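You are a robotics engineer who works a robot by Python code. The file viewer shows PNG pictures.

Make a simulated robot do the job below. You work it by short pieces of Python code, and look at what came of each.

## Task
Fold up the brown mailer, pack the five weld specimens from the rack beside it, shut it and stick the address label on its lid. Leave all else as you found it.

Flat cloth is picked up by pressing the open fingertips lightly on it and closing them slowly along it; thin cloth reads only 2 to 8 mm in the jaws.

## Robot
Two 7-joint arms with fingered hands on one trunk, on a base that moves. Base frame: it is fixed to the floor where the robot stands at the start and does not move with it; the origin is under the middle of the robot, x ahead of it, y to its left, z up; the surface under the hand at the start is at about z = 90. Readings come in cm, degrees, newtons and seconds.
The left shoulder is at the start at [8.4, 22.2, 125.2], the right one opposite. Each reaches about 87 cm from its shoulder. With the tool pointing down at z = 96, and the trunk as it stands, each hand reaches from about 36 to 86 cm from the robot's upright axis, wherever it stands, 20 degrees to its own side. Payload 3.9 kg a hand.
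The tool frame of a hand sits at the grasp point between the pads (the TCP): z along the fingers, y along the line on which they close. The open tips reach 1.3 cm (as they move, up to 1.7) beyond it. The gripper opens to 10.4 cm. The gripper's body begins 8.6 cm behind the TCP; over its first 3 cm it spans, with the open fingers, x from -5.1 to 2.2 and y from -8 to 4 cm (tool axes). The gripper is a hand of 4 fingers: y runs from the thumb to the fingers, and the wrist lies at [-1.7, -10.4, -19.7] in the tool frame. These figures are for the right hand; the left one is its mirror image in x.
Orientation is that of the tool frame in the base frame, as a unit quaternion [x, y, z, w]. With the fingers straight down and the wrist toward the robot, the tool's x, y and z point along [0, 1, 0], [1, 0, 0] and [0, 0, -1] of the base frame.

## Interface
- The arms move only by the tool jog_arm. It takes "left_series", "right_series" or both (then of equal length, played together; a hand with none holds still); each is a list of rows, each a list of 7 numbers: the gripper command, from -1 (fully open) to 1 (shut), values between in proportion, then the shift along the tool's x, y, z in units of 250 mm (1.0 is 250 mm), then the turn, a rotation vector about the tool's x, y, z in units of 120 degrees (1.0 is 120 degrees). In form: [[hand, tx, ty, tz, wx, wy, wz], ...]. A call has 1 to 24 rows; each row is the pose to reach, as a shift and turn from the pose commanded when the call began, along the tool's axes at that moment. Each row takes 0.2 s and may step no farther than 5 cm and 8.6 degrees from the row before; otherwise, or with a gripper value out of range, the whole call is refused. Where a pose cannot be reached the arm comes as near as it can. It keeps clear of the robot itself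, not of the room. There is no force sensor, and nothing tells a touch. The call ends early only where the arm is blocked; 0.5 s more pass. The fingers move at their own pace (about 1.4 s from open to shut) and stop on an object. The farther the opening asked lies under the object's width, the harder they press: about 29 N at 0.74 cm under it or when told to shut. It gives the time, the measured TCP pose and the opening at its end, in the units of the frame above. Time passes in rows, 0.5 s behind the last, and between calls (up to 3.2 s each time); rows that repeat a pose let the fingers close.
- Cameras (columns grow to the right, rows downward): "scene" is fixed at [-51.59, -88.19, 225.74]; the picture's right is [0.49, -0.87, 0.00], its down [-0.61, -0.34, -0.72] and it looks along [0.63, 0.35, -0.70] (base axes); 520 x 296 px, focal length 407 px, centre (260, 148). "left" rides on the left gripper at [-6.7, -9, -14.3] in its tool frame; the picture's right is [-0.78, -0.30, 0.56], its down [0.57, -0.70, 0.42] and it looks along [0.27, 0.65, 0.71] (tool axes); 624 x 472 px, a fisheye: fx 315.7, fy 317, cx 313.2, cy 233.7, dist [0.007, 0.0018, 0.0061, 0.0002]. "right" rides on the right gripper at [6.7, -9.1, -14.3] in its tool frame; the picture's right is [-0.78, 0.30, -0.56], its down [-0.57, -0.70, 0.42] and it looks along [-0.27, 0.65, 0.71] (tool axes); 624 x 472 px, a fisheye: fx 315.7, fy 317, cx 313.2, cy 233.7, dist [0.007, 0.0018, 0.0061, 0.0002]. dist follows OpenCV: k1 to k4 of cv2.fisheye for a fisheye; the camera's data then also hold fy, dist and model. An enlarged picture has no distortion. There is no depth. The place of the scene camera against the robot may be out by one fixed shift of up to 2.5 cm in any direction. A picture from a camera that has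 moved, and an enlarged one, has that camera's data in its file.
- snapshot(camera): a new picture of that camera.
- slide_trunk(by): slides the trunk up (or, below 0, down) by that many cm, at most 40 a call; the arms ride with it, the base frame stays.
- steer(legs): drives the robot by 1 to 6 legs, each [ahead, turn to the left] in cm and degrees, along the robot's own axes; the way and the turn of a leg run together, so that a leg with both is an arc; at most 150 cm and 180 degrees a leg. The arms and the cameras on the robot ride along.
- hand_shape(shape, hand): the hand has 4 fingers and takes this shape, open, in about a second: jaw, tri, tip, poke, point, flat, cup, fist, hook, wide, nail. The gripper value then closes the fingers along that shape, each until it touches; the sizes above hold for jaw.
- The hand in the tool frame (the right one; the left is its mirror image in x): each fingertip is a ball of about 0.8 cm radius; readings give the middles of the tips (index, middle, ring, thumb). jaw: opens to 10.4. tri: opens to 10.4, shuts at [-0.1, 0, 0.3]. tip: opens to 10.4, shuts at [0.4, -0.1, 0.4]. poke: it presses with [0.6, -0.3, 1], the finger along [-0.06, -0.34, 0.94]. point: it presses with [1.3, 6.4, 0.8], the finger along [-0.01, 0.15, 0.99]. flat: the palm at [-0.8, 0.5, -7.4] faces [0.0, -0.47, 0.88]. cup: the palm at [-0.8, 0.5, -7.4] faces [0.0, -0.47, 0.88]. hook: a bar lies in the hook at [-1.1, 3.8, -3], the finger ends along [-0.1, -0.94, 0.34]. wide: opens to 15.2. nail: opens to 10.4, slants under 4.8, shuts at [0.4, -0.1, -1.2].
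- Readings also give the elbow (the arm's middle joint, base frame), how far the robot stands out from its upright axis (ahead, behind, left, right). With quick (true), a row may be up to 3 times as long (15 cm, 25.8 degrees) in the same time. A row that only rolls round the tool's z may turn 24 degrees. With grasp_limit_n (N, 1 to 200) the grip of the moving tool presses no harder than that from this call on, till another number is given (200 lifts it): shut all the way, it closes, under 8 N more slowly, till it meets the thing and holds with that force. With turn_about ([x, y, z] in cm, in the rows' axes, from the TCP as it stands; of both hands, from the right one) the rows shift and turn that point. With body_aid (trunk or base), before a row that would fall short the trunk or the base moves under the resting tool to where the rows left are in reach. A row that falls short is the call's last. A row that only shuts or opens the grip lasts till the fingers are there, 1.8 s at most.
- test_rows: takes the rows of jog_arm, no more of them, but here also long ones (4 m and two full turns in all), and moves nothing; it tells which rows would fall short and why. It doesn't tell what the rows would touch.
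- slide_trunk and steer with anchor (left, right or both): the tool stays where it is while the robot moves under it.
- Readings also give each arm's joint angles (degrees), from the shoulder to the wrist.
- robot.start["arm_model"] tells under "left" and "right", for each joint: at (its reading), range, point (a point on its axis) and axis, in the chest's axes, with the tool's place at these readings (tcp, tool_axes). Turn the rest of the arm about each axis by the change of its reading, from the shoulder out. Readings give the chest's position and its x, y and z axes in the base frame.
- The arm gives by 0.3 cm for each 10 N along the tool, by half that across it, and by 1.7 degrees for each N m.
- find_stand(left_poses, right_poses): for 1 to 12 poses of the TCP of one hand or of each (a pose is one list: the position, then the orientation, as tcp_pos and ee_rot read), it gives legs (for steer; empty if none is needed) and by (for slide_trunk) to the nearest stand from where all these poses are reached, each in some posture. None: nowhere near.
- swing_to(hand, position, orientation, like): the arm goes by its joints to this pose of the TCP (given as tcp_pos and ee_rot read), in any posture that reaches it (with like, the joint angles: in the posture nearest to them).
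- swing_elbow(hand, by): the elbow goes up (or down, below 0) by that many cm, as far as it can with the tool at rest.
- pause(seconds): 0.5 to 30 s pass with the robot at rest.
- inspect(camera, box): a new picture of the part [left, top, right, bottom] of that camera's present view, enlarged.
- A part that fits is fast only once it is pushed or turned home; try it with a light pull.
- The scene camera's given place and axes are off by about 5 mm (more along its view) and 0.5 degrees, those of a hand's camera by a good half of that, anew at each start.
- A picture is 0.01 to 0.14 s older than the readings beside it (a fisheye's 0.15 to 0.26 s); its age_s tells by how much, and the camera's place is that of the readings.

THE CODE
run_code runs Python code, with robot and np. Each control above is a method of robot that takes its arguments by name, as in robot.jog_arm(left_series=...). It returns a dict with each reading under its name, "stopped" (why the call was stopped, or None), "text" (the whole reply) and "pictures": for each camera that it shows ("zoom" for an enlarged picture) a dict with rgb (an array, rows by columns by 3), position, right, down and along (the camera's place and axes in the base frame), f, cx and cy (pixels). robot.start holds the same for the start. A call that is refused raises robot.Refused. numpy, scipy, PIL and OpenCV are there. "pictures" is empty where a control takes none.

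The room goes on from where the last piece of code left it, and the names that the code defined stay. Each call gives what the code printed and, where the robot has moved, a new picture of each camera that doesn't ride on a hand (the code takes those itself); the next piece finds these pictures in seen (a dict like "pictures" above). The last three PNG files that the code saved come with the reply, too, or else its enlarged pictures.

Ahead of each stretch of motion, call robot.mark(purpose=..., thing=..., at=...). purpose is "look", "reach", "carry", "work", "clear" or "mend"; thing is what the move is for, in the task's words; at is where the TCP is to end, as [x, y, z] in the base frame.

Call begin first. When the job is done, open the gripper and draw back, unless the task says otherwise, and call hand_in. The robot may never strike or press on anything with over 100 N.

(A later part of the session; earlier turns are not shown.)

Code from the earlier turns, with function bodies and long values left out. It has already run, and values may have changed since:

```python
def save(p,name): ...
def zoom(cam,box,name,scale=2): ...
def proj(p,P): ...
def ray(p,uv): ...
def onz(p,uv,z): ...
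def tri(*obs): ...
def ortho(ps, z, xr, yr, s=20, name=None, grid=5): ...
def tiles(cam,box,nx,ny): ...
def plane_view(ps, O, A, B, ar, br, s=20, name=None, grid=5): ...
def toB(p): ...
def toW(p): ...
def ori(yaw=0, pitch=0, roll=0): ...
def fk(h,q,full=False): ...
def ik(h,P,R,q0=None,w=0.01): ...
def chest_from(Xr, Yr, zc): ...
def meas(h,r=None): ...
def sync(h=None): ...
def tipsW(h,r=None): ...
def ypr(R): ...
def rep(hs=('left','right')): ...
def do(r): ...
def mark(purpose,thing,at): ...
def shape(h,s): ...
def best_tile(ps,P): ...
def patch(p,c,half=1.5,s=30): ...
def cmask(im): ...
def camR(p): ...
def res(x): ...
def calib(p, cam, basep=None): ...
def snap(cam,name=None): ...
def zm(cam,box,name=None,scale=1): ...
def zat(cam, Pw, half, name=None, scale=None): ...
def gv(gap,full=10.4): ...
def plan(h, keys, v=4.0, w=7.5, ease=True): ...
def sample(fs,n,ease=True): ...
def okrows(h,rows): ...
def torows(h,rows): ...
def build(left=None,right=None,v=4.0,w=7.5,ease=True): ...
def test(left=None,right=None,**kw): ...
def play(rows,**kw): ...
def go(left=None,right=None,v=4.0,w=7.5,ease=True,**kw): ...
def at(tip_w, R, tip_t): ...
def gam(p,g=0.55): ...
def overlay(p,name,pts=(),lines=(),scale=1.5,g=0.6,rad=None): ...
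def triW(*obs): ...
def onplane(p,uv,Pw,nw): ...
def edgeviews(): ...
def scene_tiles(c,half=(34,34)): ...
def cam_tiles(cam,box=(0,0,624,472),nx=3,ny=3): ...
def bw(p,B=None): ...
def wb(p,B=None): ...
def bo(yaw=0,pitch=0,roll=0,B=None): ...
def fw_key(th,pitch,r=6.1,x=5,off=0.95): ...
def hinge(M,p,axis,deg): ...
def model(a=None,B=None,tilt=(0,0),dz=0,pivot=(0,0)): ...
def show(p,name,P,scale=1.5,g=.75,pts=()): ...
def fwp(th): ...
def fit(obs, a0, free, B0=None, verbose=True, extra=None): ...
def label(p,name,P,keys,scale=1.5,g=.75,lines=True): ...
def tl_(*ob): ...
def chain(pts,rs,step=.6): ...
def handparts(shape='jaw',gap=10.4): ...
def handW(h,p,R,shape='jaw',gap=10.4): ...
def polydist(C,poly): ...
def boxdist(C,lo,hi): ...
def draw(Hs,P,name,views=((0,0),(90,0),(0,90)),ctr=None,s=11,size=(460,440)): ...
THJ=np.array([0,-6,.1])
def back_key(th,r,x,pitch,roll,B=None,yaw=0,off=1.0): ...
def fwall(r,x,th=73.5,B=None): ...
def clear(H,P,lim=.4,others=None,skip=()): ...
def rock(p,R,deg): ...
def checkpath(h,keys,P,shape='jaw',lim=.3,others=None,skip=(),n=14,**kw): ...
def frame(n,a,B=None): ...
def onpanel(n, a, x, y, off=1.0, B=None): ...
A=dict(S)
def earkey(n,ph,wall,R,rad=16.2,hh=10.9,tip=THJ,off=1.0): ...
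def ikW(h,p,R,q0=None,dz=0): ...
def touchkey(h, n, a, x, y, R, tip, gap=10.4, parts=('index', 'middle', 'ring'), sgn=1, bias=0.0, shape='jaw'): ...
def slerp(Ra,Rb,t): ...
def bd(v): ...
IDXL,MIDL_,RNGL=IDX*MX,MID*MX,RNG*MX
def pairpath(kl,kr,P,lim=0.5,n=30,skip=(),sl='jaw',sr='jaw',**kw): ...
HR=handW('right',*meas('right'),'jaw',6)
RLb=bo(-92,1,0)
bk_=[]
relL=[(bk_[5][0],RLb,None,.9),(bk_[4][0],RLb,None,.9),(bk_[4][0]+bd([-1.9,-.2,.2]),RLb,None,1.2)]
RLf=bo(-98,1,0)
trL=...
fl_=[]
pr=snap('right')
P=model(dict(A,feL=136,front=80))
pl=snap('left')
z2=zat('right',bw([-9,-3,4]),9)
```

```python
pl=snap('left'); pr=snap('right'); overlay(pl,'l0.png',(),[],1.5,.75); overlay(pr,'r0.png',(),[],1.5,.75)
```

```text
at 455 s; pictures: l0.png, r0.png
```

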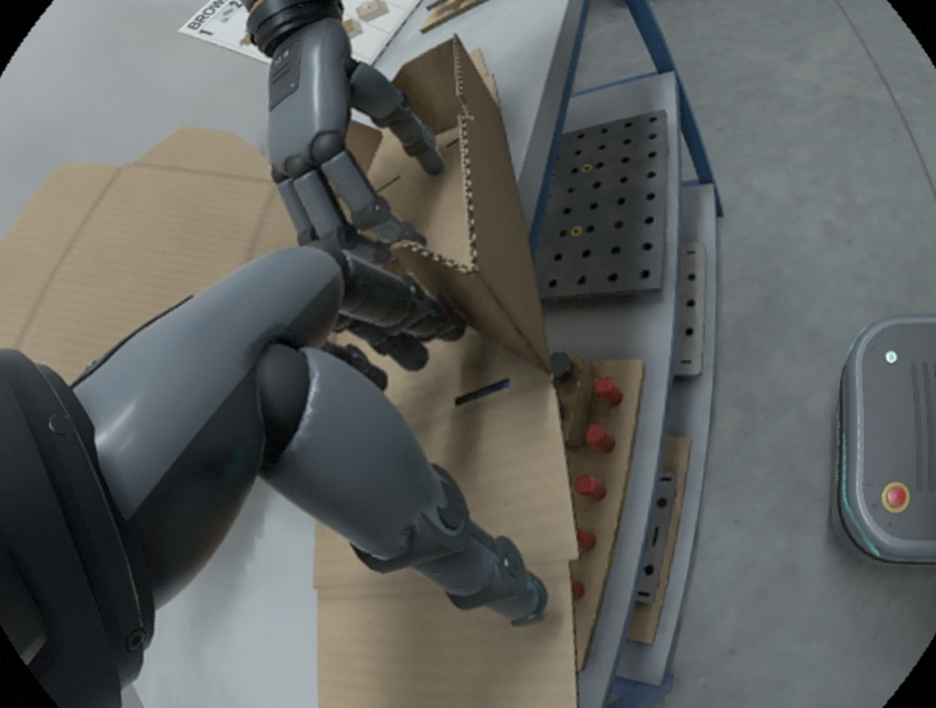

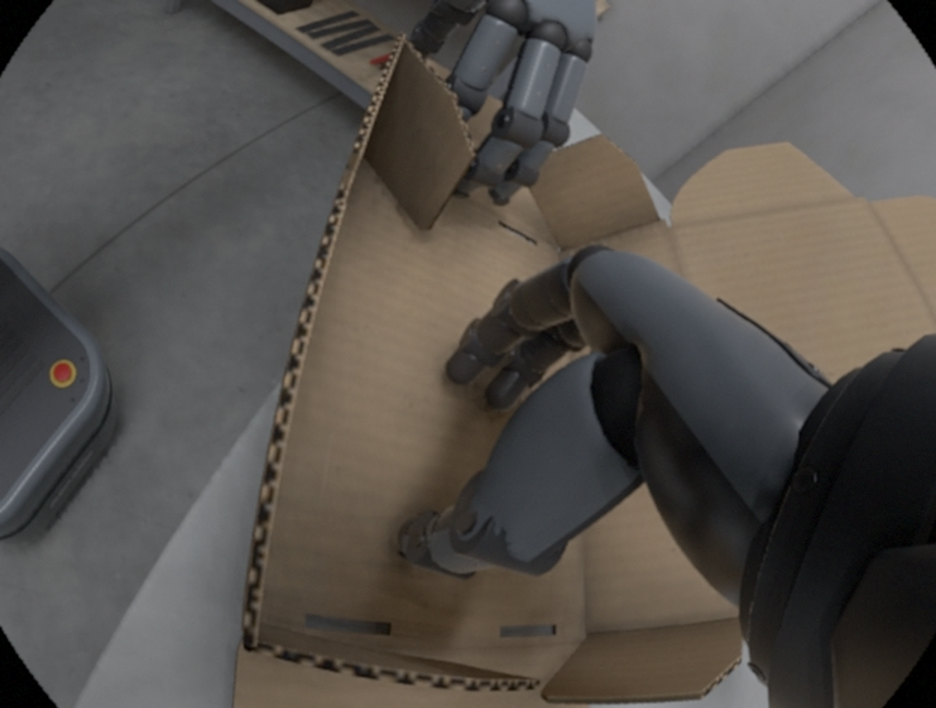

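```python
obs=[(pl,1.5,'sideL',1,(578,559)),(pl,1.5,'sideL',2,(314,588)),(pl,1.5,'front',0,(551,375)),(pl,1.5,'front',3,(474,269)),(pl,1.5,'front',2,(457,36)),(pl,1.5,'feL',3,(392,246)),(pl,1.5,'slotL0',1,(509,387)),(pl,1.5,'slotL0',3,(456,399)),(pl,1.5,'dustR',5,(181,127)),(pl,1.5,'feR',3,(393,80)),
 (pr,1.5,'front',3,(404,38)),(pr,1.5,'front',2,(248,647)),(pr,1.5,'beL',3,(604,136)),(pr,1.5,'beL',5,(661,220)),(pr,1.5,'dustL',5,(788,143)),(pr,1.5,'beR',2,(548,699)),(pr,1.5,'beR',3,(703,697)),(pr,1.5,'feL',2,(433,226)),(pr,1.5,'slotL1',1,(499,221)),(pr,1.5,'slotR0',0,(306,616)),(pr,1.5,'slotR1',3,(555,625)),(pr,1.5,'feR',3,(540,684))]
S,B,P=fit(obs,dict(A,feL=136),['cx','cy','yaw','back','lid','front','feL','beL','beR','feR'])
show(pl,'l0.png',P); show(pr,'r0.png',P)
```

```text
{'cx': -5.05, 'cy': -14.02, 'yaw': 21.3, 'back': 65.44, 'lid': -10.48, 'front': 81.3, 'feL': 137.6, 'beL': 82.8, 'beR': 72.77, 'feR': 80.75} res [0.12 0.24 0.04 0.2  0.19 0.09 0.2  0.11 0.36 0.73 0.33 0.09 0.   0.22
 0.21 0.02 0.04 0.05 0.25 0.19 0.25 0.28]
at 455 s; pictures: l0.png, r0.png
```

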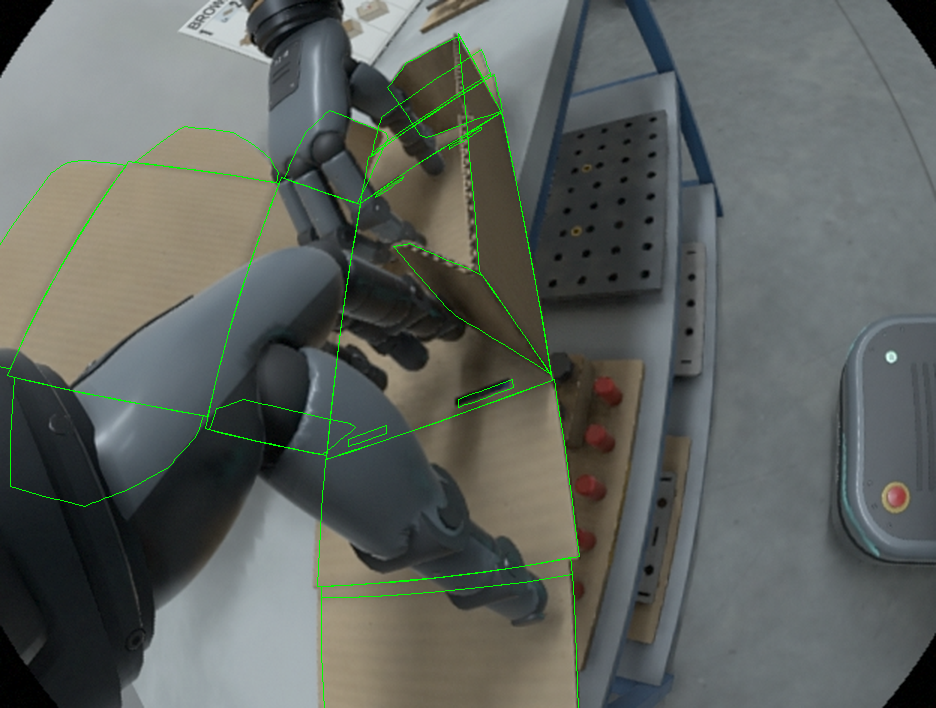

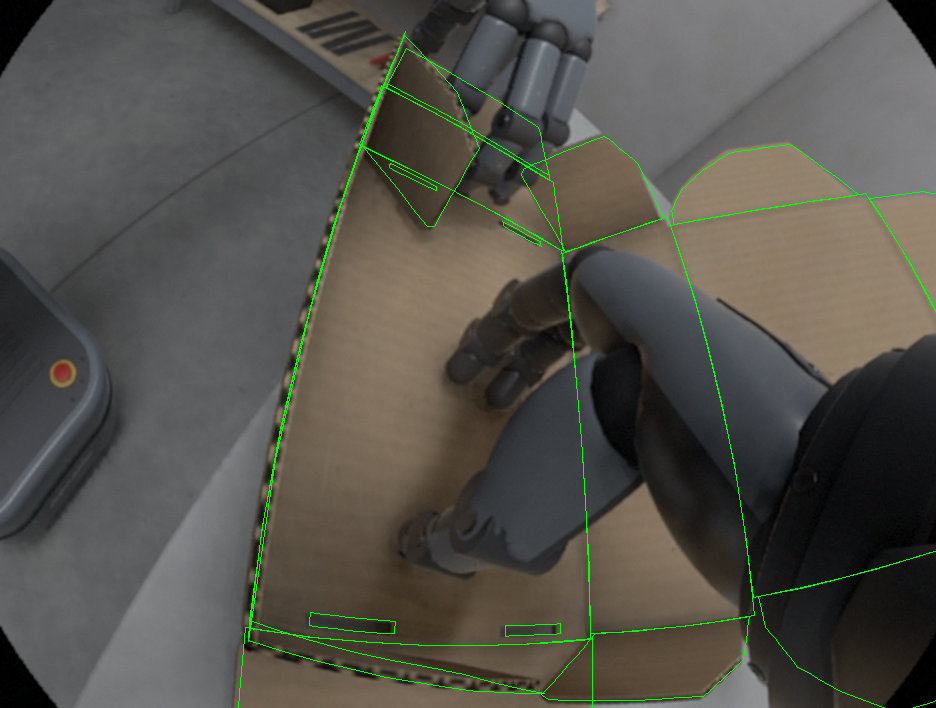

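```python
BX=B; A.update({k:S[k] for k in('back','lid','front','beL','beR','feR')}); A['feL']=80
HR=handW('right',*meas('right'),'jaw',6)
R74=fl_[-1][1]; R0s=bo(-80,47,0)
rel2=[(fl_[5][0],fl_[5][1],None,.9),(fl_[4][0]+bd([0,-.3,0]),fl_[4][1],None,.9),(fl_[4][0]+bd([-1.9,-.6,.3]),fl_[4][1],None,1.2)]
out=[(at(bw([-21,-2.5,3.9]),bo(-80,12,0),MIDL_),bo(-80,12,0)),(at(bw([-28,-2.2,3.2]),bo(-80,32,0),MIDL_),bo(-80,32,0)),(at(bw([-31,-2.0,0.0]),bo(-80,43,0),MIDL_),bo(-80,43,0)),(at(bw([-29.3,-1.8,-3.4]),R0s,MIDL_),R0s),(at(bw([-26.0,-1.6,-3.9]),R0s,MIDL_),R0s)]
pairpath(rel2+out,None,model(A),lim=.7,skip=('feL',),n=40)
up=[]
for th,yw,pt,y,x in [(0,-80,47,-1.6,25.3),(15,-80,47,-1.4,25.3),(30,-82,47,-1.2,25.4),(45,-84,46,-.9,25.6),(60,-86,44,-.6,25.8),(75,-88,42,-.3,26.0),(90,-90,40,0,26.2)]:
    R=bo(yw,pt,0); a=dict(A,sideL=th); p=touchkey('left','inL',a,-x,y,R,MIDL_); up.append((p,R,None,2.5))
    q,e,m=ikW('left',p,R)
    print(th,[np.round(wb(p+R@t),1) for t in (IDXL,RNGL,THJ)],np.round(q),round(m),clear(handW('left',p,R),model(a),1.2,HR))
test(rel2+out+up,None)
draw([handW('left',*up[0][:2]),HR],model(A),'d.png',views=((21,0),(111,0),(21,90)),ctr=bw([-22,0,3]),s=8)
```

```text
t=0.10 L [-16.1  -4.3   3. ] ring-beL 0.5 | R [ 4.4 -1.   0.8] 
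  t=0.13 L [-16.4  -4.2   3. ] ring-beL 0.3 | R [ 4.4 -1.   0.8] 
  t=0.15 L [-16.7  -4.1   3. ] ring-beL 0.1 | R [ 4.4 -1.   0.8] 
  t=0.18 L [-16.9  -4.1   3. ] ring-beL -0.1 | R [ 4.4 -1.   0.8] 
  t=0.21 L [-17.1  -4.1   2.9] ring-beL -0.1 | R [ 4.4 -1.   0.8] 
  t=0.23 L [-17.4  -4.3   2.9] ring-beL 0.0 | R [ 4.4 -1.   0.8] 
  t=0.26 L [-17.7  -4.5   2.9] ring-beL 0.3 | R [ 4.4 -1.   0.8] 
  t=0.28 L [-18.   -4.7   2.8] ring-beL 0.6 | R [ 4.4 -1.   0.8] 
  t=1.00 L [-30.1  -3.4  -8. ] middle-inL 0.6 | R [ 4.4 -1.   0.8] 
0 [array([-25. ,  -3.9,  -3.6]), array([-26. ,   0.7,  -3.4]), array([-33.4,  -4.1, -12.2])] [-12.  33.  23.  79. 119. -86. -97.] 29 index-inL 1.1; middle-inL 0.0; ring-inL 0.9
15 [array([-25.3,  -3.7,   0.9]), array([-26.3,   0.9,   1.2]), array([-33.7,  -3.9,  -7.6])] [ -3.  81. -53.  82.  18.  69.  32.] 46 index-inL 1.0; middle-inL 0.0; ring-inL 0.8
30 [array([-24.4,  -3.5,   5.1]), array([-25.2,   1.1,   5.4]), array([-32.8,  -3.5,  -3.4])] [-15.  35.  28.  94. 121. -85. -84.] 30 index-inL 0.9; middle-inL 0.0; ring-inL 0.7
45 [array([-22.6,  -3.2,   8.7]), array([-23.3,   1.5,   9. ]), array([-31.1,  -2.9,   0.3])] [-14.  36.  28. 100. 121. -84. -77.] 31 index-inL 0.7; middle-inL 0.0; ring-inL 0.8
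60 [array([-19.8,  -2.9,  11.7]), array([-20.3,   1.8,  11.9]), array([-28.6,  -2.3,   3.5])] [-12.  38.  27. 105. 119. -82. -71.] 33 index-inL 0.3; middle-inL 0.0; ring-inL 0.5
75 [array([-16.5,  -2.6,  13.6]), array([-16.8,   2.1,  13.9]), array([-25.5,  -1.7,   5.8])] [ -9.  40.  23. 109. 117. -79. -66.] 35 index-inL 0.1; middle-inL 0.0; ring-inL 0.3
90 [array([-12.9,  -2.3,  14.5]), array([-13. ,   2.4,  14.8]), array([-22.2,  -1.1,   7. ])] [ -5.  41.  19. 111. 114. -77. -62.] 33 index-inL 0.2; middle-inL 0.0; ring-inL 0.3
26 rows: every row is in reach
left fingertips at the last pose, as now bent (base frame): [[36.6, 11.2, 104.4], [38.9, 11.1, 104.4], [41.2, 11.4, 104.7], [37.4, 20.4, 96.9]]
at 455 s; pictures: scene, d.png
```

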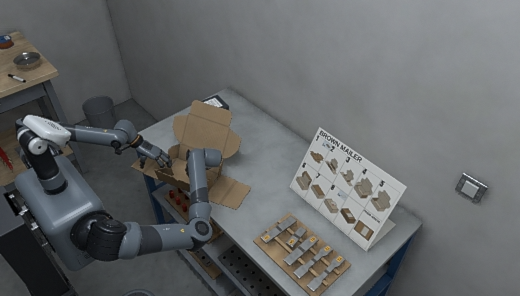

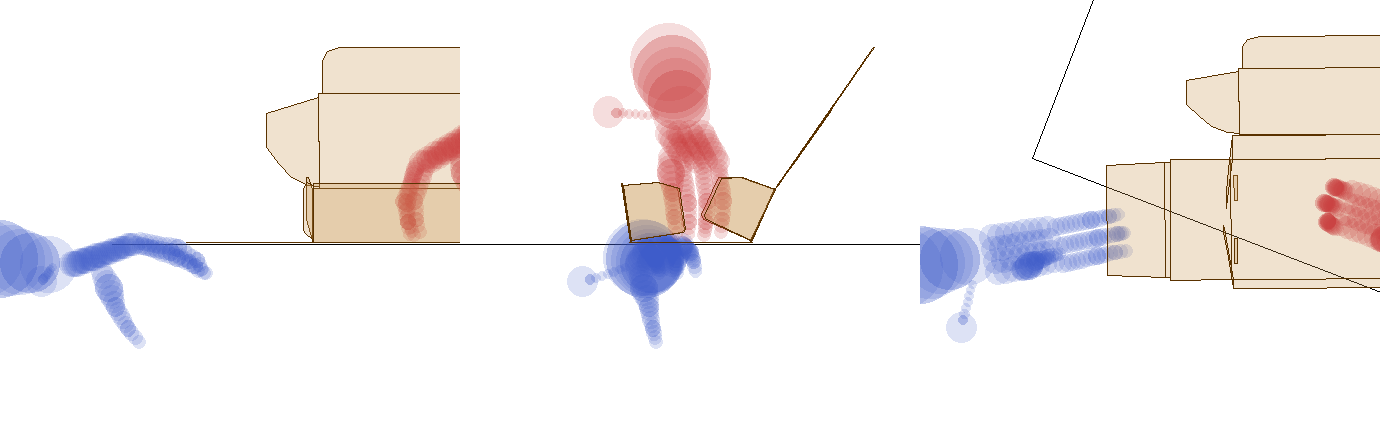

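```python
R0s=bo(-80,52,0)
rel2=[(fl_[5][0]+bd([0,-.3,0]),fl_[5][1],None,.9),(fl_[4][0]+bd([0,-1.1,0]),fl_[4][1],None,.9),(fl_[4][0]+bd([-1.9,-1.4,.3]),fl_[4][1],None,1.2)]
out=[(at(bw([-21,-3,3.9]),bo(-80,13,0),MIDL_),bo(-80,13,0)),(at(bw([-28,-2.4,3.2]),bo(-80,34,0),MIDL_),bo(-80,34,0)),(at(bw([-31,-2.1,0.0]),bo(-80,46,0),MIDL_),bo(-80,46,0)),(at(bw([-29.2,-1.9,-3.6]),R0s,MIDL_),R0s),(at(bw([-25.0,-1.8,-4.5]),R0s,MIDL_),R0s)]
pairpath(rel2+out,None,model(A),lim=.5,skip=('feL',),n=40)
up=[]
for th,yw,pt,y,x in [(3,-80,52,-1.8,24.3),(15,-80,52,-1.5,24.4),(30,-82,50,-1.2,24.6),(45,-84,48,-.9,25.0),(60,-86,45,-.6,25.5),(75,-88,42,-.3,25.9),(90,-90,40,0,26.1)]:
    R=bo(yw,pt,0); a=dict(A,sideL=th); p=touchkey('left','inL',a,-x,y,R,MIDL_); up.append((p,R,None,2.2))
    print(th,[np.round(wb(p+R@t),1) for t in (IDXL,RNGL,THJ)],clear(handW('left',p,R),model(a),1.5,HR,skip=('inL',)))
do(robot.pause(seconds=14))
mark('reach','left side flap of the mailer',out[-1][0]); go(rel2+out,None); rep(['left'])
P=model(A); pl=snap('left'); show(pl,'l0.png',P); pr=snap('right'); show(pr,'r0.png',P); pz=zat('scene',bw([-18,0,2]),16); show(pz,'s1.png',P,2)
```

```text
t=0.13 L [-16.6  -4.4   3. ] ring-beL 0.3 | R [ 4.4 -1.   0.8] 
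  t=0.15 L [-16.8  -4.4   3. ] ring-beL 0.2 | R [ 4.4 -1.   0.8] 
  t=0.18 L [-17.1  -4.5   3. ] ring-beL 0.2 | R [ 4.4 -1.   0.8] 
  t=0.21 L [-17.3  -4.7   2.9] ring-beL 0.4 | R [ 4.4 -1.   0.8] 
3 [array([-24.2,  -4.1,  -3. ]), array([-25.2,   0.5,  -2.7]), array([-31.8,  -4.2, -12.2])] 
15 [array([-24.4,  -3.8,   0.7]), array([-25.4,   0.8,   1. ]), array([-32. ,  -3.9,  -8.6])] 
30 [array([-23.7,  -3.5,   4.8]), array([-24.5,   1.1,   5.1]), array([-31.6,  -3.4,  -4.2])] 
45 [array([-22.2,  -3.2,   8.4]), array([-22.8,   1.5,   8.6]), array([-30.3,  -2.9,  -0.4])] 
60 [array([-19.7,  -2.9,  11.4]), array([-20.2,   1.8,  11.7]), array([-28.3,  -2.3,   3.1])] 
75 [array([-16.4,  -2.6,  13.5]), array([-16.7,   2.1,  13.8]), array([-25.4,  -1.7,   5.7])] 
90 [array([-12.9,  -2.3,  14.4]), array([-13. ,   2.4,  14.7]), array([-22.2,  -1.1,   6.9])] 
left tcp [-30.8  -27.62  -9.06] ypr [-59.1  52.3   0.2] dev [-0.26  0.18 -0.08] 0.4 gap 10.33 jaw
   tips(tool) [[-1.22, 5.99, 0.31], [1.08, 5.86, 0.43], [3.51, 6.0, 0.05], [0.02, -5.93, 0.13]] 
   tips(W) [[-26.81, -26.65, -4.51], [-27.99, -24.67, -4.69], [-29.42, -22.7, -4.34], [-33.83, -29.41, -13.83]] 
   q [-9.2, 39.8, 11.7, 68.6, 133.9, -84.7, -107.4] elbow [-35. -64.  13.]
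at 474 s; pictures: scene, l0.png, r0.png, s1.png
```

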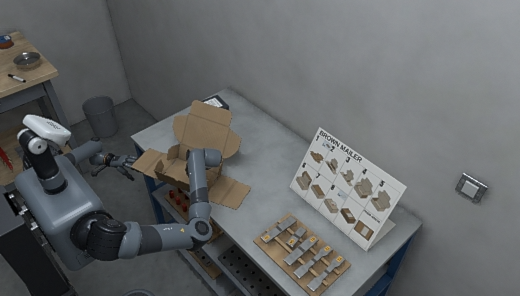

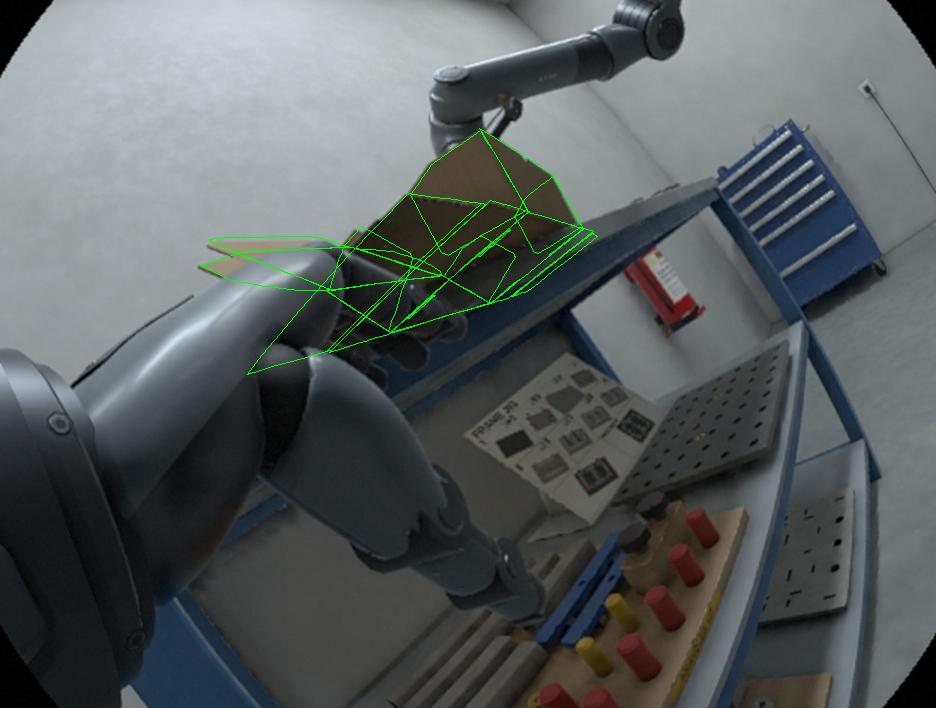

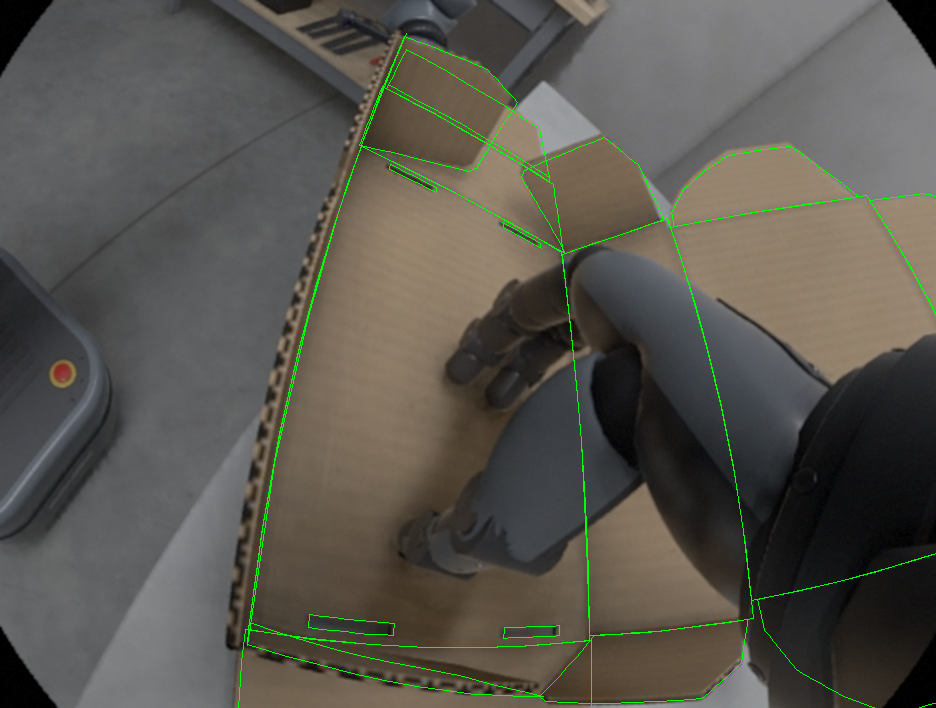

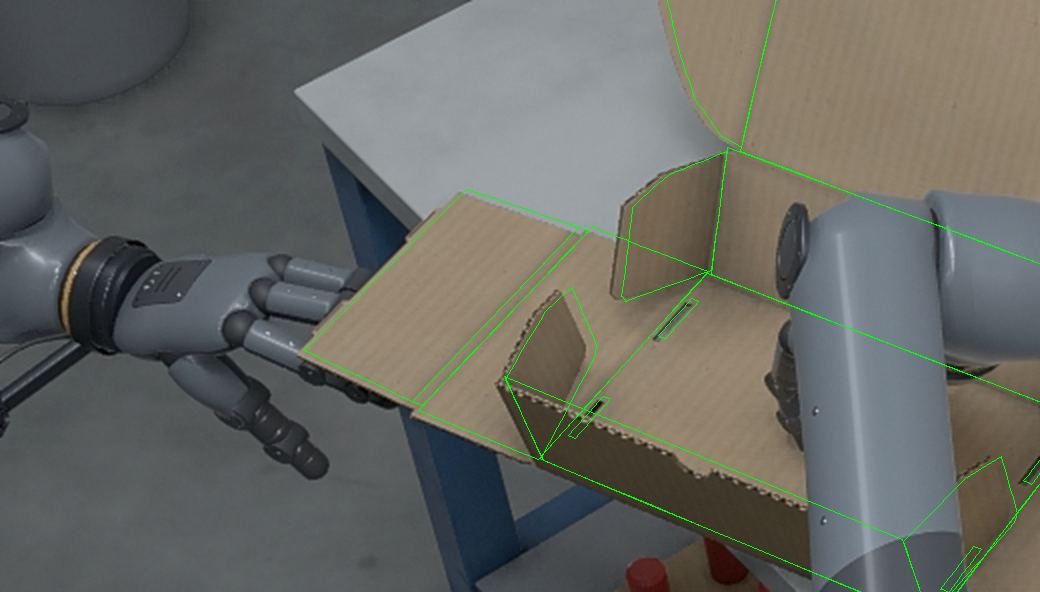

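```python
mark('work','left side wall of the mailer',up[-1][0]); go(up[:5],None); rep()
P=model(dict(A,sideL=60)); pl=snap('left'); show(pl,'l0.png',P); pr=snap('right'); show(pr,'r0.png',P); pz=zat('scene',bw([-13,0,6]),16); show(pz,'s1.png',P,2)
```

```text
left tcp [-26.96 -24.61   7.29] ypr [-65.   45.    0.4] dev [-0.14  0.06 -0.14] 0.3 gap 10.36 jaw
   tips(tool) [[-1.22, 5.77, 0.31], [1.13, 5.94, 0.31], [3.51, 6.0, 0.05], [0.02, -5.93, 0.13]] 
   tips(W) [[-22.55, -23.89, 11.15], [-23.44, -21.72, 11.28], [-24.58, -19.62, 11.52], [-30.68, -26.32, 3.0]] 
   q [-16.8, 55.4, 16.5, 101.3, 137.7, -70.0, -83.0] elbow [-41. -66.  19.]
right tcp [ -0.94 -13.17   1.54] ypr [92.4  0.1 -0.1] dev [-0.3   0.16  0.74] 0.2 gap 6.03 jaw
   tips(tool) [[1.06, 3.76, 0.36], [-1.16, 3.72, 0.4], [-3.33, 3.95, -0.03], [-0.11, -3.92, 0.34]] 
   tips(W) [[-4.66, -14.39, 1.19], [-4.71, -12.17, 1.15], [-5.03, -10.01, 1.58], [2.97, -12.9, 1.19]] 
   q [53.2, 24.3, -51.7, 83.9, 78.4, -67.2, -38.0] elbow [ 34. -36.  20.]
at 476 s; pictures: scene, l0.png, r0.png, s1.png
```

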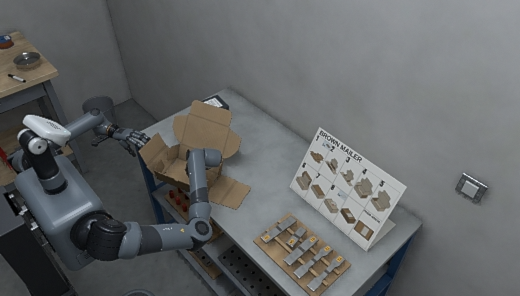

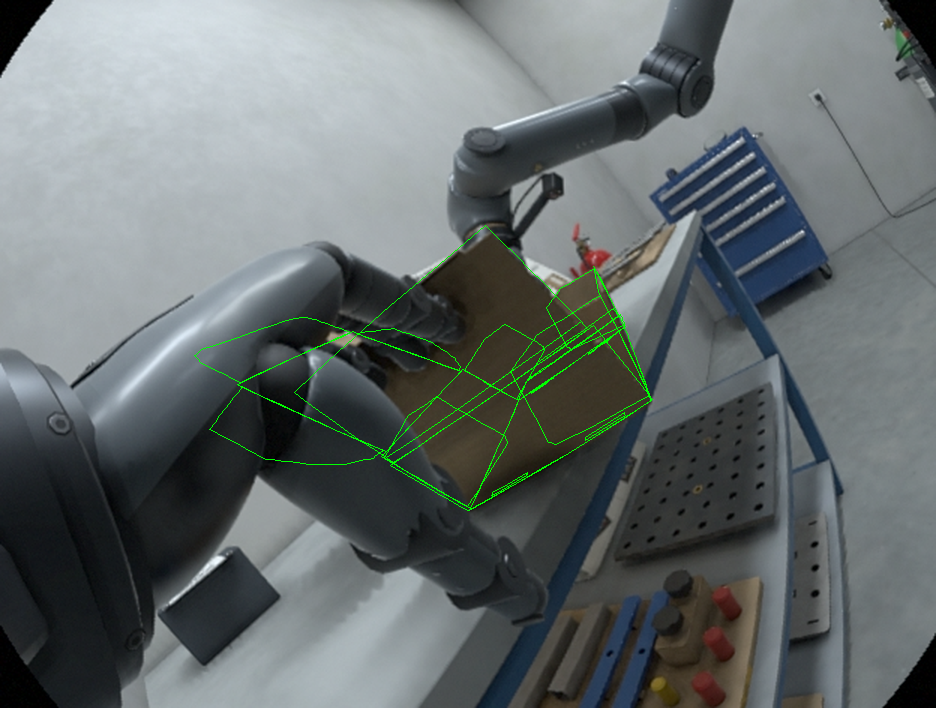

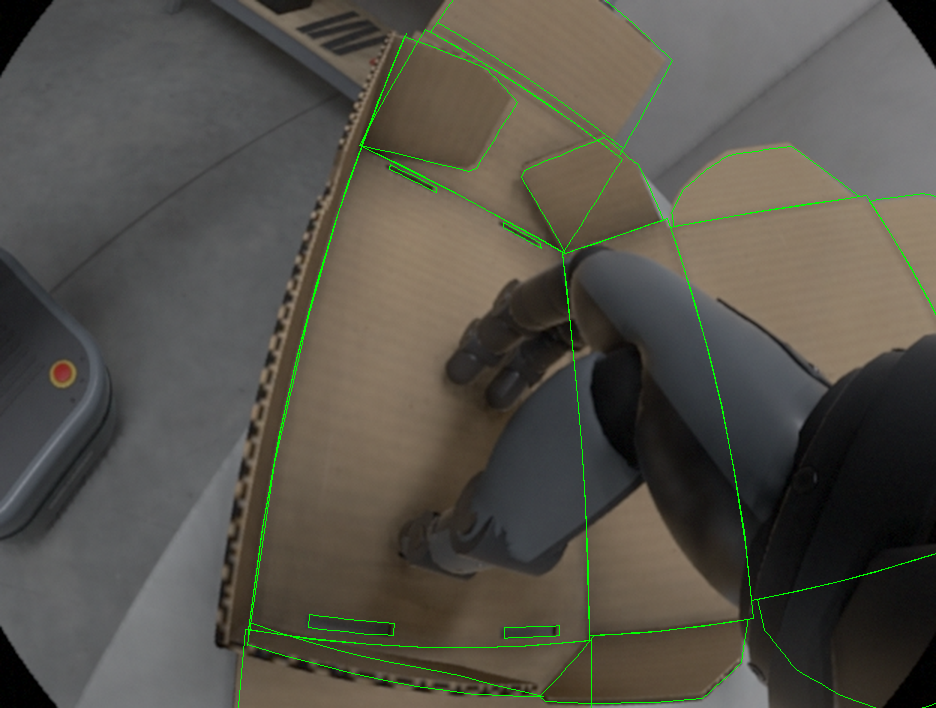

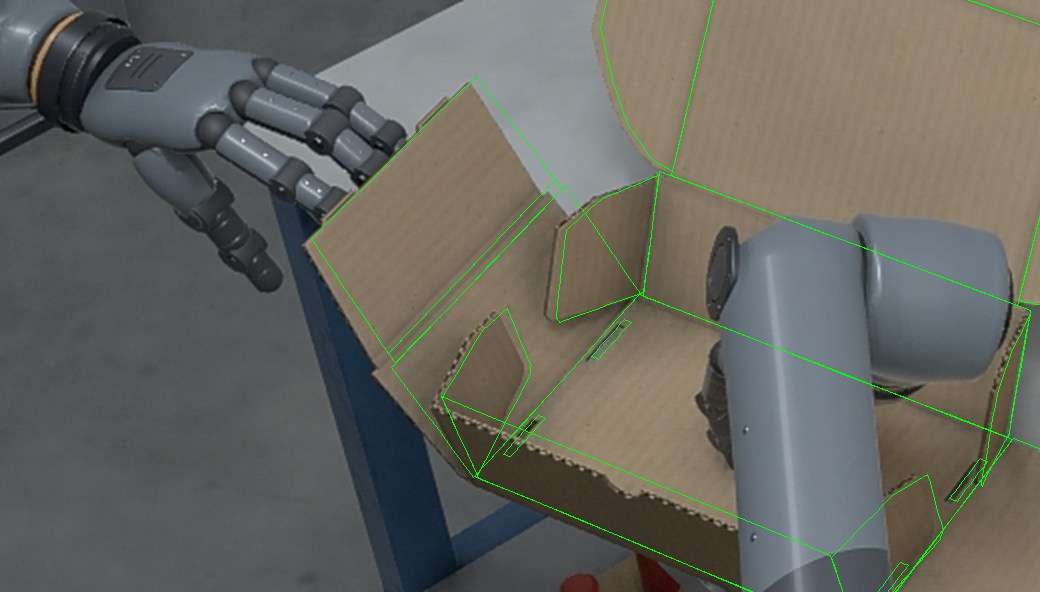

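```python
A.update(front=77,feL=88,beL=88)
def sidekey(h,th,ps,pt,x,y=0,gap=10.4,yw=90,top=None,v=2.0,bias=0):
    e='L' if h=='left' else 'R'; s=-1 if h=='left' else 1; R=bo(s*yw,pt,0); t=ps/2 if top is None else top
    a=dict(A); a.update({'side'+e:th,'top'+e:t,'in'+e:ps-t}); tip=handparts('jaw',gap)['middle'][0][-1]*[s,1,1]
    p=touchkey(h,'in'+e,a,s*x,y,R,tip,gap,bias=bias); H=handW(h,p,R,'jaw',gap)
    print((th,ps),'mid',np.round(wb(H['middle'][0][-1]),1),'thumb',np.round(wb(H['thumb'][0][-1]),1),clear(H,model(a),1.0,HO,skip=('in'+e,)))
    return (p,R,gv(gap),v)
HO=HR
ro=[sidekey('left',94,14,40,26.0),sidekey('left',96,28,40,25.9),sidekey('left',96,42,40,25.8)]
go(up[5:]+ro[:2],None); rep()
P=model(dict(A,sideL=96,topL=14,inL=14)); pl=snap('left'); show(pl,'l0.png',P); pr=snap('right'); show(pr,'r0.png',P); pz=zat('scene',bw([-9,0,8]),16); show(pz,'s1.png',P,2)
```

```text
(94, 14) mid [-10.2  -0.   14.3] thumb [-19.6  -1.1   6.8] 
(96, 28) mid [-8.4  0.  13.7] thumb [-17.7  -1.1   6.2] 
(96, 42) mid [-7.1  0.  12.8] thumb [-16.5  -1.1   5.3] 
left tcp [-17.13 -19.84  10.25] ypr [-68.7  40.4   0. ] dev [-0.18 -0.    0.14] 0.4 gap 10.31 jaw
   tips(tool) [[-1.14, 5.86, 0.33], [1.16, 5.87, 0.4], [3.51, 6.0, 0.05], [0.02, -5.93, 0.13]] 
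   tips(W) [[-12.36, -19.21, 13.8], [-13.14, -17.05, 13.75], [-14.11, -14.9, 14.1], [-21.27, -21.43, 6.31]] 
   q [-3.6, 59.2, 2.9, 110.1, 128.9, -57.6, -70.2] elbow [-41. -61.  20.]
right tcp [ -0.95 -13.18   1.54] ypr [92.4  0.1 -0.2] dev [-0.31  0.14  0.74] 0.3 gap 6.03 jaw
   tips(tool) [[1.06, 3.76, 0.36], [-1.16, 3.72, 0.4], [-3.33, 3.95, -0.03], [-0.11, -3.92, 0.34]] 
   tips(W) [[-4.66, -14.4, 1.19], [-4.72, -12.18, 1.15], [-5.03, -10.02, 1.59], [2.96, -12.91, 1.19]] 
   q [53.1, 24.3, -51.8, 83.8, 78.4, -67.1, -38.1] elbow [ 34. -36.  21.]
at 478 s; pictures: scene, l0.png, r0.png, s1.png
```

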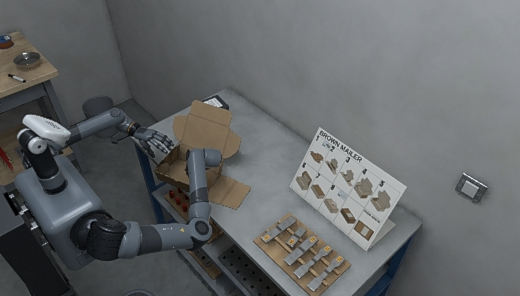

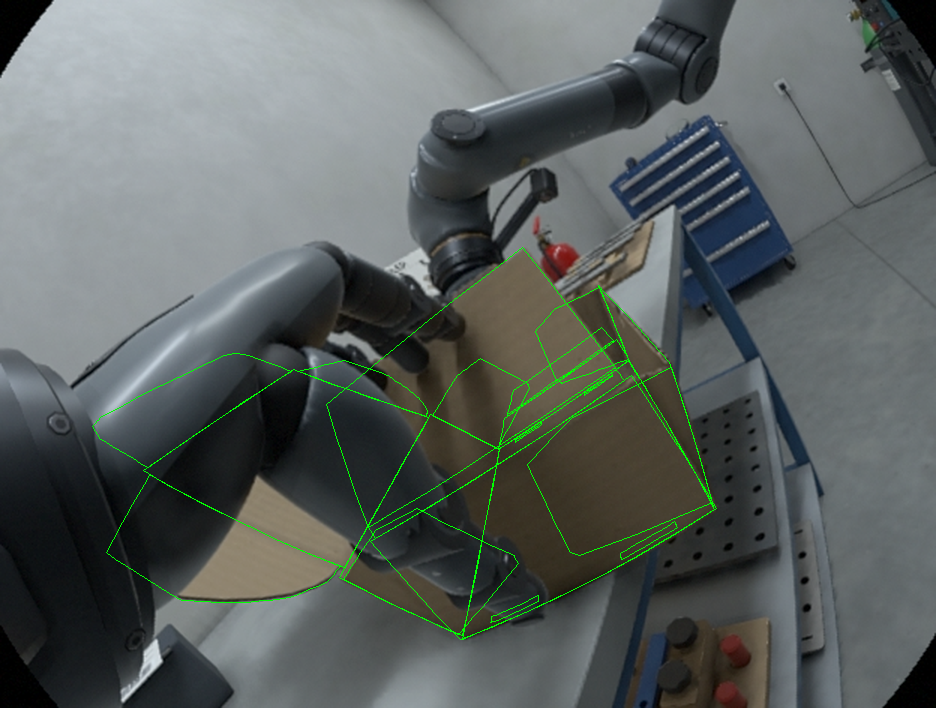

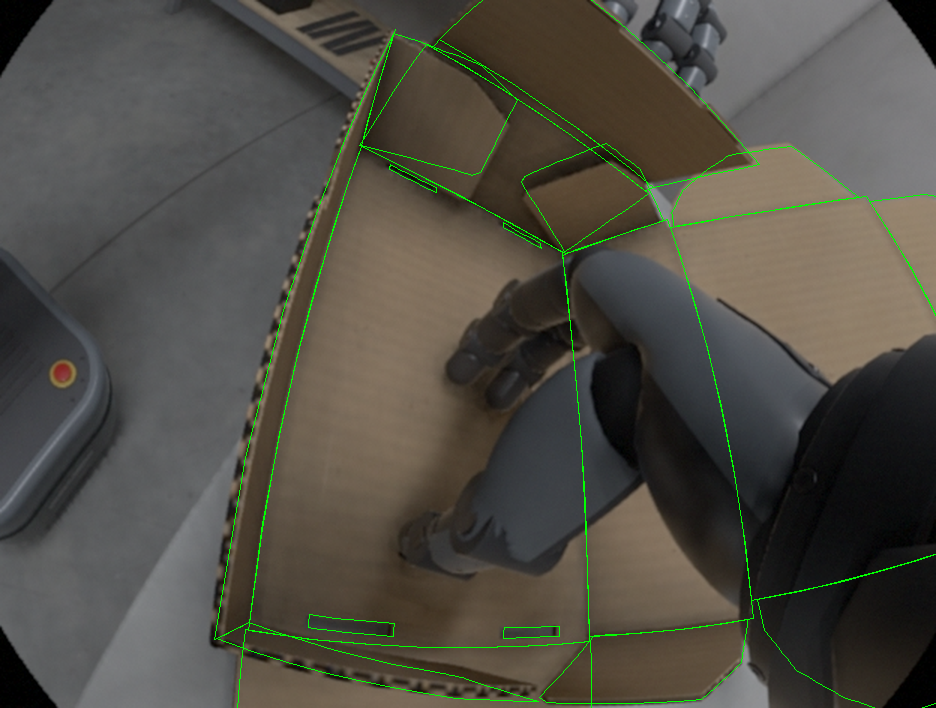

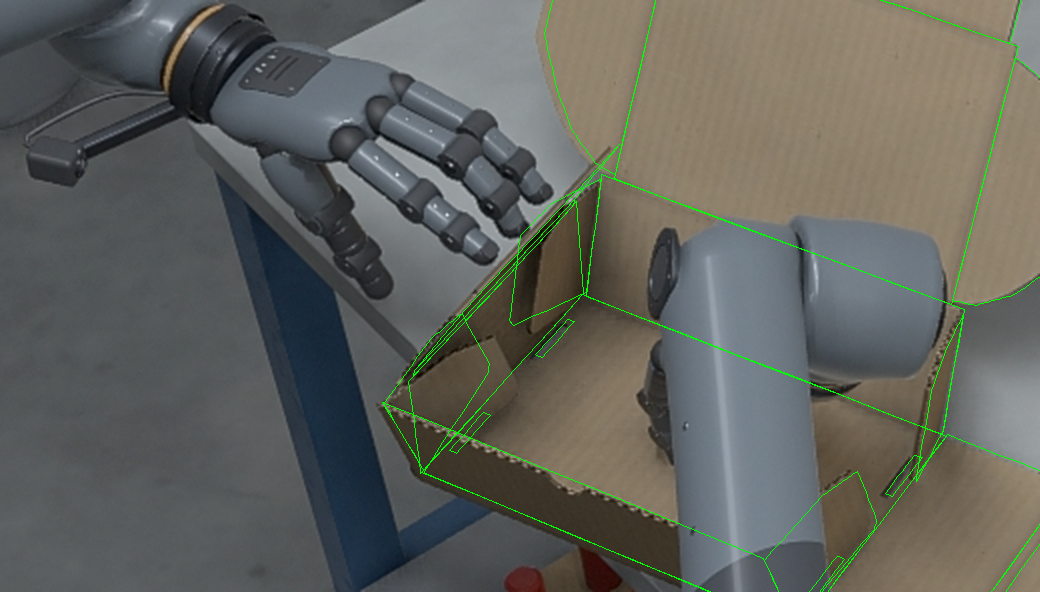

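```python
ro2=[ro[2],sidekey('left',95,58,37,25.7,gap=9),sidekey('left',94,72,32,25.6,gap=7.7),sidekey('left',92,86,27,25.5,gap=6.6)]
go(ro2,None); rep()
P=model(dict(A,sideL=92,topL=43,inL=43)); pl=snap('left'); show(pl,'l0.png',P); z2=zat('right',bw([-10,0,5]),12); show(z2,'z2.png',P); pz=zat('scene',bw([-9,0,6]),13); show(pz,'s1.png',P,2)
```

```text
(95, 58) mid [-6.3  0.  11.6] thumb [-14.9  -1.1   5.5] 
(94, 72) mid [-5.8  0.  10.5] thumb [-13.8  -1.1   5.7] 
(92, 86) mid [-5.8 -0.   9.3] thumb [-13.2  -1.1   5.8] thumb-feL 0.6; thumb-sideL 0.6
left tcp [-13.74 -18.57   8.19] ypr [-68.9  28.    0.5] dev [-0.15 -0.04  0.36] 1.1 gap 4.15 jaw
   tips(tool) [[-0.89, 3.11, 0.44], [1.05, 3.17, 0.39], [3.28, 3.95, -0.01], [0.04, -2.39, 0.36]] 
   tips(W) [[-10.66, -18.33, 9.26], [-11.34, -16.52, 9.34], [-11.68, -14.26, 10.08], [-15.56, -19.23, 6.75]] 
   q [5.9, 66.4, -10.8, 115.2, 116.1, -49.0, -56.6] elbow [-42. -57.  23.]
right tcp [ -0.86 -13.2    1.62] ypr [92.3  0.  -0.2] dev [-0.22  0.13  0.82] 0.3 gap 6.03 jaw
   tips(tool) [[1.06, 3.76, 0.36], [-1.16, 3.72, 0.4], [-3.33, 3.95, -0.03], [-0.16, -3.86, 0.27]] 
   tips(W) [[-4.58, -14.4, 1.26], [-4.62, -12.18, 1.23], [-4.94, -10.03, 1.67], [2.99, -12.88, 1.35]] 
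   q [53.1, 24.3, -51.8, 83.8, 78.4, -67.1, -38.0] elbow [ 34. -36.  21.]
at 479 s; pictures: scene, l0.png, z2.png, s1.png
```

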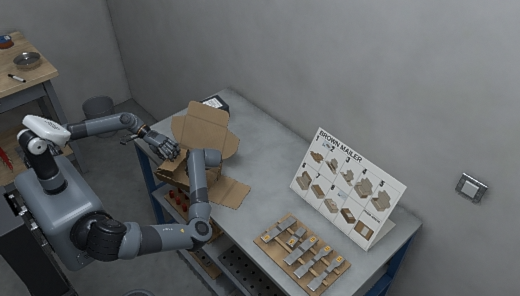

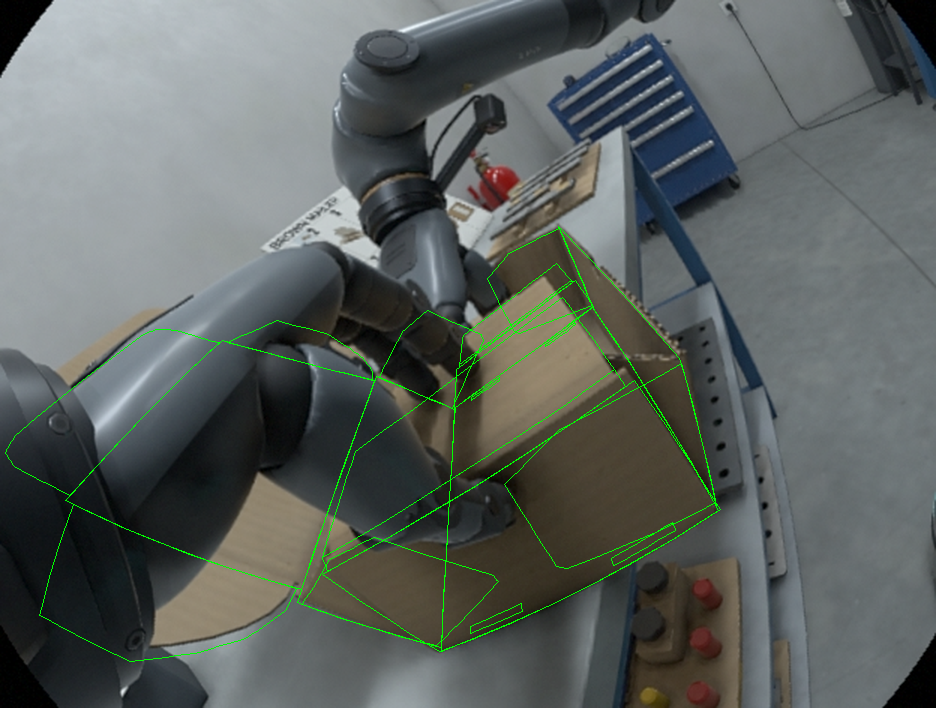

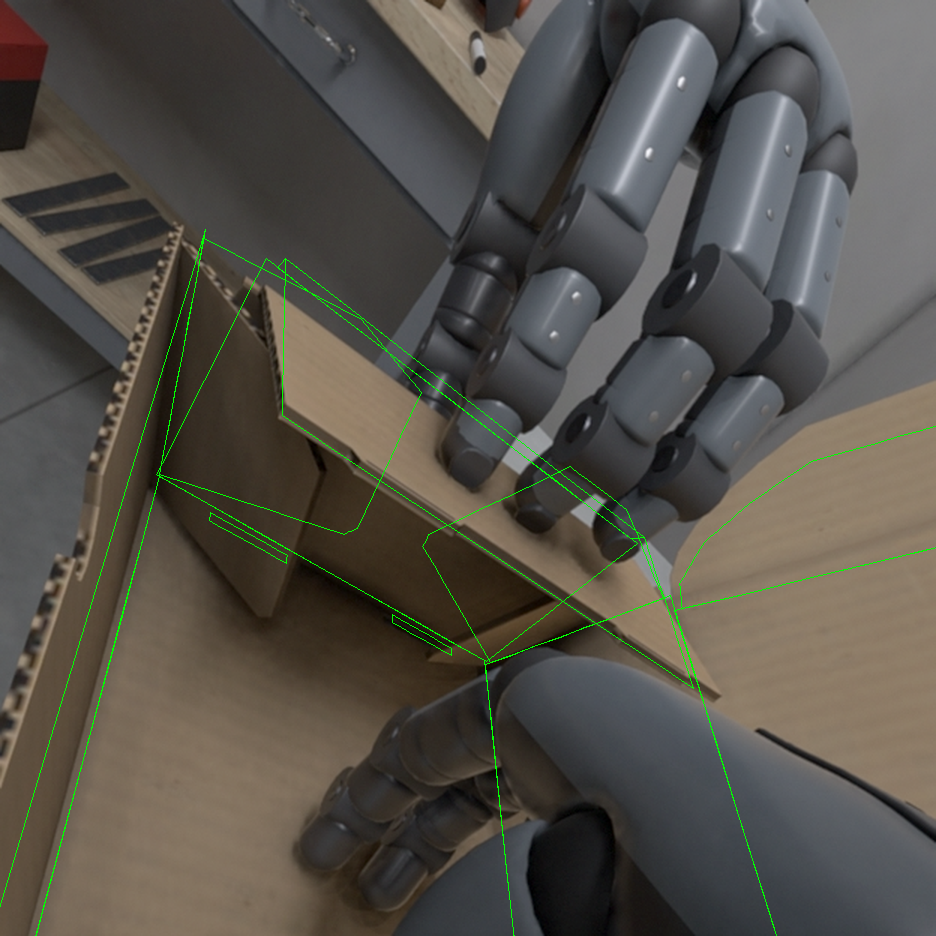

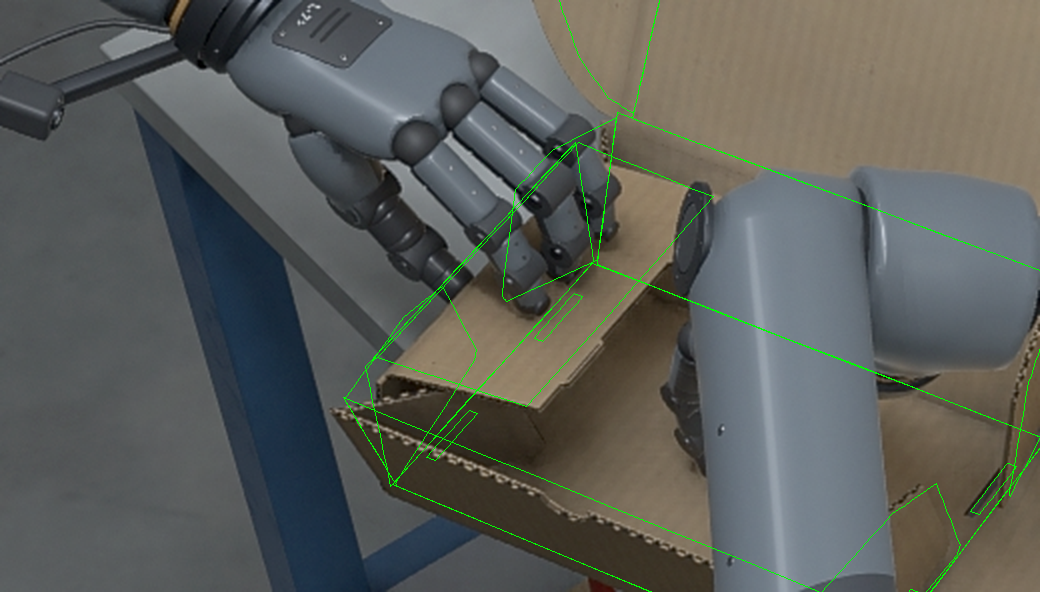

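```python
do(robot.pause(seconds=0.5)); rep(['left']); print([np.round(wb(t),1) for t in tipsW('left')])
pl=snap('left'); pr=snap('right'); overlay(pl,'l0.png',(),[],1.5,.75); overlay(pr,'r0.png',(),[],1.5,.75); pz=zat('scene',bw([-7,0,6]),13,'s1.png')
```

```text
left tcp [-13.71 -18.57   8.22] ypr [-68.9  27.9   0.4] dev [-0.12 -0.04  0.39] 1.0 gap 4.02 jaw
   tips(tool) [[-0.83, 2.87, 0.34], [1.09, 3.05, 0.46], [3.1, 2.34, -0.02], [-0.01, -2.37, 0.25]] 
   tips(W) [[-10.89, -18.37, 9.26], [-11.39, -16.5, 9.25], [-12.91, -14.94, 9.35], [-15.55, -19.29, 6.89]] 
   q [6.1, 66.4, -10.9, 115.3, 116.1, -49.1, -56.3] elbow [-43. -57.  23.]
[array([-7. , -1.9,  9.3]), array([-6.8, -0. ,  9.2]), array([-7.7,  2. ,  9.3]), array([-11.7,  -1.1,   6.9])]
at 480 s; pictures: scene, l0.png, r0.png, s1.png
```

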